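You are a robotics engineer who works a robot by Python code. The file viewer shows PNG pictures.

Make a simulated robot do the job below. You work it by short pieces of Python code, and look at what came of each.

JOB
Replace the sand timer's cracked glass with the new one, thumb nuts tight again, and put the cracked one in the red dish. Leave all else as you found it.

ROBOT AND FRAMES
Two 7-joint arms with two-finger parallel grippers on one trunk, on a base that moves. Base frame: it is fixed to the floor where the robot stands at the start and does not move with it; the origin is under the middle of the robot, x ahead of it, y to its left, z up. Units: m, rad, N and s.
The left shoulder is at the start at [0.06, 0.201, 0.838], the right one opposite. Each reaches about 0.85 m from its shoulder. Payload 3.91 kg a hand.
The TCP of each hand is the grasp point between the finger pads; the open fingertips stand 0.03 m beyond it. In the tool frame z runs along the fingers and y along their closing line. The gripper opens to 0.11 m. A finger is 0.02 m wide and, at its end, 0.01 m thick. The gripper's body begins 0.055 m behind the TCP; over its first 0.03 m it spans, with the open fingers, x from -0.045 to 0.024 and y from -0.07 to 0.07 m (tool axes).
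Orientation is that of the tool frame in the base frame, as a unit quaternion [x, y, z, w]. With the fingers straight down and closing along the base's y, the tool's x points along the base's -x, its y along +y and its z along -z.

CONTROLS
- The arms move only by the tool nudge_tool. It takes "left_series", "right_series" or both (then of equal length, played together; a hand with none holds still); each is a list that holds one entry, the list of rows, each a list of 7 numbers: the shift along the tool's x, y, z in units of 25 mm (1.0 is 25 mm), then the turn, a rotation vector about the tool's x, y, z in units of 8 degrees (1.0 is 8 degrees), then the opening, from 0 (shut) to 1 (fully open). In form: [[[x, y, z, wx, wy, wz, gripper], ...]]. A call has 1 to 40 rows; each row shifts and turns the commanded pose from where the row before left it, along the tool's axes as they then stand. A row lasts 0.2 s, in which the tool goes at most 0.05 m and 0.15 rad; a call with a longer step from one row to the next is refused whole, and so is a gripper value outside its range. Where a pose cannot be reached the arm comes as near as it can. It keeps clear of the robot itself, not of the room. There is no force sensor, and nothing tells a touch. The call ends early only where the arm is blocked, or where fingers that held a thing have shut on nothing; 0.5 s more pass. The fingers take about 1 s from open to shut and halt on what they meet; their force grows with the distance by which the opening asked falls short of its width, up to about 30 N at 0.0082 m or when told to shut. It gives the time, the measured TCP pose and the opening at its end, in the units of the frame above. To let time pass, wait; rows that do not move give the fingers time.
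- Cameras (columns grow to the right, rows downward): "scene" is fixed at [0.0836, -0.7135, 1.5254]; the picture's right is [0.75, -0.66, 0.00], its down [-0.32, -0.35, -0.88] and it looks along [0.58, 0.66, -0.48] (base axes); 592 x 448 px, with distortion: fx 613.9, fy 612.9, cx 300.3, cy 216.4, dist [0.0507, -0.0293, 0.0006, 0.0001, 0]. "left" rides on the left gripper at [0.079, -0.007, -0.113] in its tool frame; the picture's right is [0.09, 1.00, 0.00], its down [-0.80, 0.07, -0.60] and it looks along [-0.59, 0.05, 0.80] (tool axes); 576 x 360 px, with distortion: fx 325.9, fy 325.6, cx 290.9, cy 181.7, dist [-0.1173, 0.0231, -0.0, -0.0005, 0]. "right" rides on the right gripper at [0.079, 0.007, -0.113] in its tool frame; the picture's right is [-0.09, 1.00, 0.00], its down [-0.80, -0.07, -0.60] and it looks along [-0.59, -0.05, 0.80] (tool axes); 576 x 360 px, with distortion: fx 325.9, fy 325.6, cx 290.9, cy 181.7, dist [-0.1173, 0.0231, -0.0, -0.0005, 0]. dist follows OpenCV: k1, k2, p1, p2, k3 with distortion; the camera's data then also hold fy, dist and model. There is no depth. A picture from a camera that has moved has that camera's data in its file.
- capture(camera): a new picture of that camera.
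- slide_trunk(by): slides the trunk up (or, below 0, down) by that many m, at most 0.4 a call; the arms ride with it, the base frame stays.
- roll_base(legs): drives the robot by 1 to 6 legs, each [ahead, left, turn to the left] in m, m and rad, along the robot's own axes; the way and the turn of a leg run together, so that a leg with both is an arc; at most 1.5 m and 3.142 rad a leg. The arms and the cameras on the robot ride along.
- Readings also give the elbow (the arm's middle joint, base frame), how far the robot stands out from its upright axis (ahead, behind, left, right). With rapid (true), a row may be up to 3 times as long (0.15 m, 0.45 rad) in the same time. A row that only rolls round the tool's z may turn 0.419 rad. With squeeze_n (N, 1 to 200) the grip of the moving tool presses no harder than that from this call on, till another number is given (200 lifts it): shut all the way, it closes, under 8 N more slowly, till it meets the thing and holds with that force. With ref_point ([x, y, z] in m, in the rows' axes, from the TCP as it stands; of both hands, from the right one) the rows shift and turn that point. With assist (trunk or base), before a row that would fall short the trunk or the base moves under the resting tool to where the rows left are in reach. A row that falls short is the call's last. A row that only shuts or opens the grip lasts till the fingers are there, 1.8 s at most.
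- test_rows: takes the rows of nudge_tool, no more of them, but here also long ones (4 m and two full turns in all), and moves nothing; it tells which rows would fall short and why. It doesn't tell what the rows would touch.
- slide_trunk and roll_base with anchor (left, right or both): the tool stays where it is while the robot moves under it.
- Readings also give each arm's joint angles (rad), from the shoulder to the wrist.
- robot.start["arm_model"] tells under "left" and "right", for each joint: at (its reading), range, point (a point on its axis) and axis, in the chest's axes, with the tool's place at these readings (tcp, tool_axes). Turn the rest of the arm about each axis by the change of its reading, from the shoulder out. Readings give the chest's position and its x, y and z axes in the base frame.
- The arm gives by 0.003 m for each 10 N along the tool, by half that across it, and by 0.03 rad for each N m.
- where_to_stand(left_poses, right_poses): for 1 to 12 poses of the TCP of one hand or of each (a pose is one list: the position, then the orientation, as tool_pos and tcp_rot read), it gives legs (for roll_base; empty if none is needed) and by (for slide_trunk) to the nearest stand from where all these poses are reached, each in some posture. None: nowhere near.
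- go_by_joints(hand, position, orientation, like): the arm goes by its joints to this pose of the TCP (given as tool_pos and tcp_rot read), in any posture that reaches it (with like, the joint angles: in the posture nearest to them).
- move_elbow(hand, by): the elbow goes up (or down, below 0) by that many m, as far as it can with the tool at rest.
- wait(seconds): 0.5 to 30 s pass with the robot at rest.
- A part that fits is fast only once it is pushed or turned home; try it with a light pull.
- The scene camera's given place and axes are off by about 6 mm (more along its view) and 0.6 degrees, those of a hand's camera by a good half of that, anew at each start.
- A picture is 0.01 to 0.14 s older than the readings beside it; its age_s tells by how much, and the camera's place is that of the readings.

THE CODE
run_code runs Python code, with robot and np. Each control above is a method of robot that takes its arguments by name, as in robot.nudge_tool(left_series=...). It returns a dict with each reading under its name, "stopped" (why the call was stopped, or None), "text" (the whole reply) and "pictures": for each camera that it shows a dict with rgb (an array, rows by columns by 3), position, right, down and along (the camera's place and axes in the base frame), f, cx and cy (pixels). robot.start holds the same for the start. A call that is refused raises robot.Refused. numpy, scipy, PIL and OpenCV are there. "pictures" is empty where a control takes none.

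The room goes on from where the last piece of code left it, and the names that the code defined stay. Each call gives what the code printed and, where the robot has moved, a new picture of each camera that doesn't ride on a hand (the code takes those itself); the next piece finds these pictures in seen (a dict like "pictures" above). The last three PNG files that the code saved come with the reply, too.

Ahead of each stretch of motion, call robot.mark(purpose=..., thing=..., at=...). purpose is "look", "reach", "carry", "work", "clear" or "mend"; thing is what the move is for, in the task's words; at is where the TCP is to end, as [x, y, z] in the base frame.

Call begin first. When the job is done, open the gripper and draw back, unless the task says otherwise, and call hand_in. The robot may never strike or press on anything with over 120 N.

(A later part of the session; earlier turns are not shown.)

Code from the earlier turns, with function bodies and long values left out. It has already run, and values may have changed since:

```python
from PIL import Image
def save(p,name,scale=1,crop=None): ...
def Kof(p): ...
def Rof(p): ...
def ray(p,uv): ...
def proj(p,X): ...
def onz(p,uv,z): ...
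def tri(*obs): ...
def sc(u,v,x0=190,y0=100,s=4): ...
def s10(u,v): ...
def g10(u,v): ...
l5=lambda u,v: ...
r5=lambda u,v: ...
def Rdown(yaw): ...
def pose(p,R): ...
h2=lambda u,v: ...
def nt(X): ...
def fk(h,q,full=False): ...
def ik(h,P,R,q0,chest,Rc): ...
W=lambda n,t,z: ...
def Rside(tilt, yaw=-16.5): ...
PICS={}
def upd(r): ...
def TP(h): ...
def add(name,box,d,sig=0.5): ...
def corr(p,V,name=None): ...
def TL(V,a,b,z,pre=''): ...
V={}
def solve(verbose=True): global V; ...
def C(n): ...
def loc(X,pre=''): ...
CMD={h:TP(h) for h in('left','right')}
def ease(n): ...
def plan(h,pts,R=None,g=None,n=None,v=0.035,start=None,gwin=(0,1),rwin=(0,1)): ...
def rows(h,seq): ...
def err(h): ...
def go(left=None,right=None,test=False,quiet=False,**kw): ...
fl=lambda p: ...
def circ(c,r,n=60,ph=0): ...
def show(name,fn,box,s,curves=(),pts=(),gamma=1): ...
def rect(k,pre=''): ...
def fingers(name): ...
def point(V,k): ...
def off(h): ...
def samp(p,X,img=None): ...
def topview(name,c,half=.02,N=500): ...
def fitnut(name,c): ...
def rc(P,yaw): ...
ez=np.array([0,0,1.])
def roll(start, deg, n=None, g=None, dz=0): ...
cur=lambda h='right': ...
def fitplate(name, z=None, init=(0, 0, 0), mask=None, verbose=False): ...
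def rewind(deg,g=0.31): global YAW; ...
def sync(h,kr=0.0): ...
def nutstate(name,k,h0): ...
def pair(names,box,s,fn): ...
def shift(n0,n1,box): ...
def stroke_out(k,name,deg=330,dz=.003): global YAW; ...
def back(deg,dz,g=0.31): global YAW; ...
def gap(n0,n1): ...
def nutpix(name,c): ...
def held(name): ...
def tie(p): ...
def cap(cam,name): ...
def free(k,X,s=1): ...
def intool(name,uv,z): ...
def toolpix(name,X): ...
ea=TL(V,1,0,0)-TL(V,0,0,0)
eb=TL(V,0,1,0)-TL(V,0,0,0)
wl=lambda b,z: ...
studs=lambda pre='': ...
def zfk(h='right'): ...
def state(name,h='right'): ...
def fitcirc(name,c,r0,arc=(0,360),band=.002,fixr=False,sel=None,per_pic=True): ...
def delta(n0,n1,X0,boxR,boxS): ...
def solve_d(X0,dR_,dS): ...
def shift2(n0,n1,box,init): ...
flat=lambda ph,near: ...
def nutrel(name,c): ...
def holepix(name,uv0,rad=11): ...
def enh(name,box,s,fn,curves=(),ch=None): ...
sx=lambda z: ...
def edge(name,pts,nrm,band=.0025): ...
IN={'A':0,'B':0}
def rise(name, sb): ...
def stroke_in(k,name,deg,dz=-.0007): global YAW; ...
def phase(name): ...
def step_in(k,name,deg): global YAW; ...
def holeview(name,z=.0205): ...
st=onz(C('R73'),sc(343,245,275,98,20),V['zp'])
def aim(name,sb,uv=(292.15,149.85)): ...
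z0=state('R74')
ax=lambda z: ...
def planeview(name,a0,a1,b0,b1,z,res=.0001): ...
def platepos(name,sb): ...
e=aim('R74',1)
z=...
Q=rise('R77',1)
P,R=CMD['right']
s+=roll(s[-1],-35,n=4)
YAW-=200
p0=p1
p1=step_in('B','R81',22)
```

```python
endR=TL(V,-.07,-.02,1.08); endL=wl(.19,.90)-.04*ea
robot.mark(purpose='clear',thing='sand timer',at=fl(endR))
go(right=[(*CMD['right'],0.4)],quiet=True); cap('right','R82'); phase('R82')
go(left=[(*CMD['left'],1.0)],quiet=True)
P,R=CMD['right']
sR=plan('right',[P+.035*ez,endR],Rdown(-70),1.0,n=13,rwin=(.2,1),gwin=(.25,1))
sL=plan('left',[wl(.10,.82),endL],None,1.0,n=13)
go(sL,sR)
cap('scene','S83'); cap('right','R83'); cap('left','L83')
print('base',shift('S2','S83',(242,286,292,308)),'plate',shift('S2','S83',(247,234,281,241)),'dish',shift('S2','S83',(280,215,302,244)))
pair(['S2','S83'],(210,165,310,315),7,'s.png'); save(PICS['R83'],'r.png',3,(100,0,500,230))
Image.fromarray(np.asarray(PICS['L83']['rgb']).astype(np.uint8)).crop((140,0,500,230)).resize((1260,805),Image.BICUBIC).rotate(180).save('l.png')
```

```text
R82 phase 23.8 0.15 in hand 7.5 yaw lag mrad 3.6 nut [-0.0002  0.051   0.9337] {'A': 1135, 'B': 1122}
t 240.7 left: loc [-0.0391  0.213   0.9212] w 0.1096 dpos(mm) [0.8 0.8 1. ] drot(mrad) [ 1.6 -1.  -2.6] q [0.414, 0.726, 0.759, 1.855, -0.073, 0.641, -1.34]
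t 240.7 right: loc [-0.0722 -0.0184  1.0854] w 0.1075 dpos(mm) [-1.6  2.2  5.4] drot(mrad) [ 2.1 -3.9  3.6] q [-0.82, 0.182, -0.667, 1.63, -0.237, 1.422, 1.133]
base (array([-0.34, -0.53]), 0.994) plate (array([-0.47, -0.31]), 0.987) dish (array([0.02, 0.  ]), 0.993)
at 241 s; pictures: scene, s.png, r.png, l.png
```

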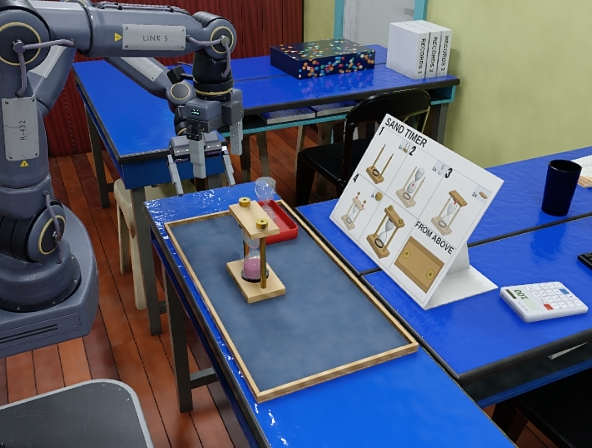

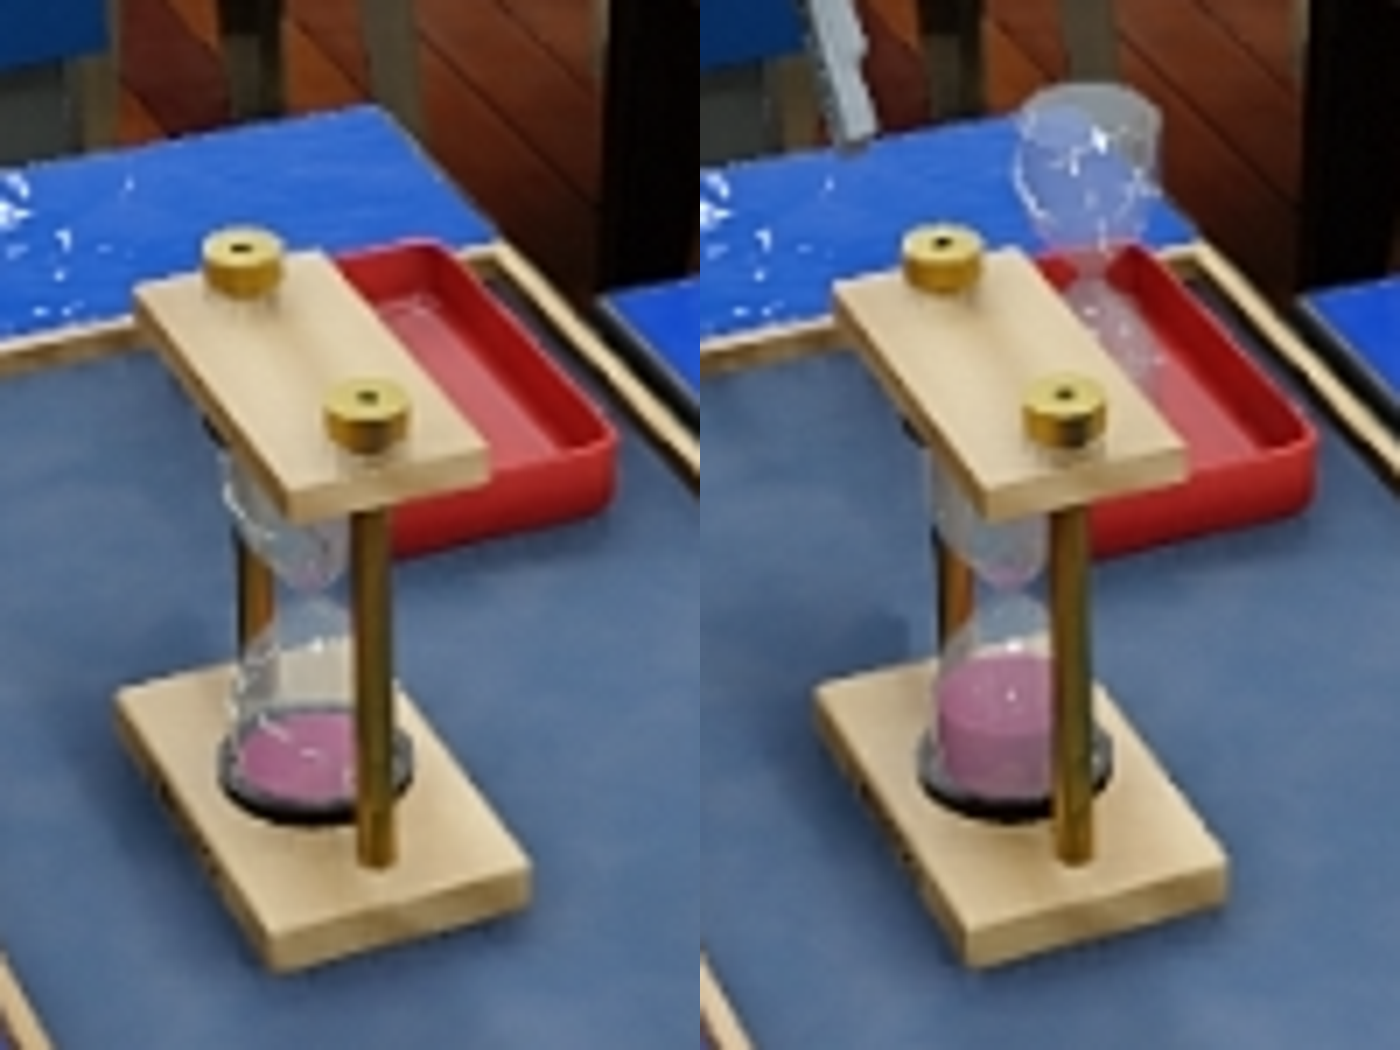

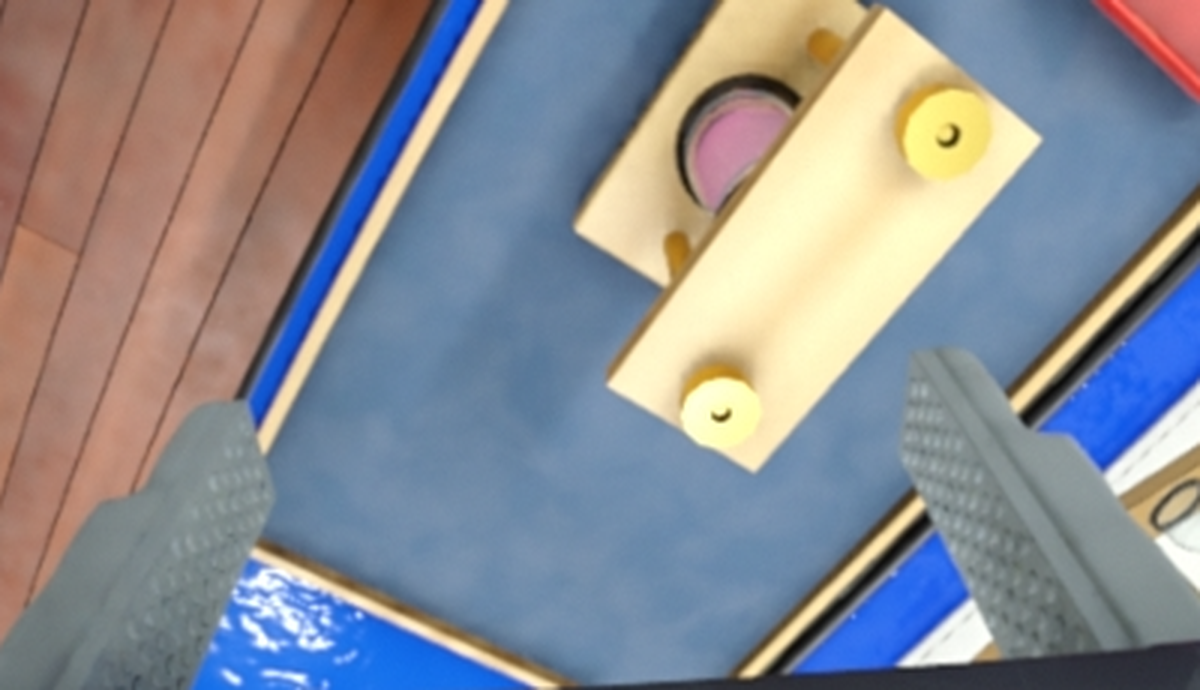

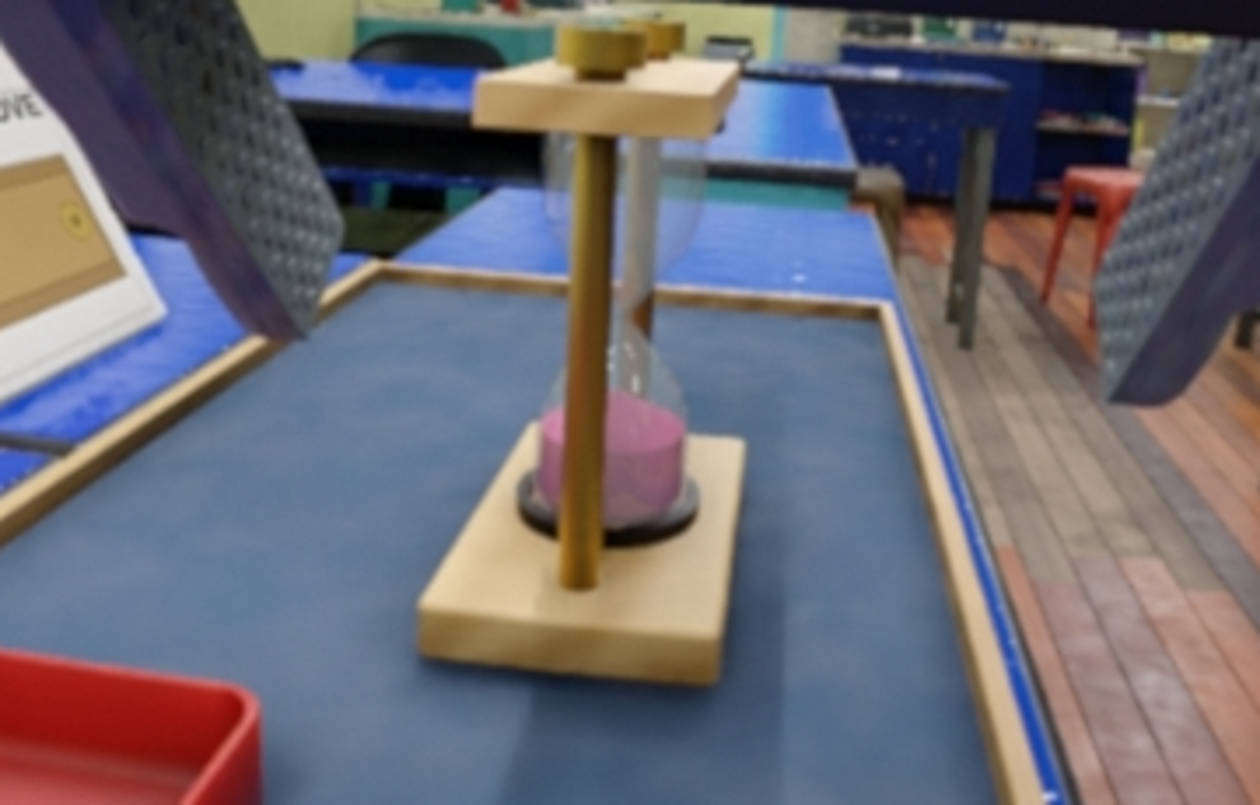

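Request:
hand_in()

```text
Handed in.
```

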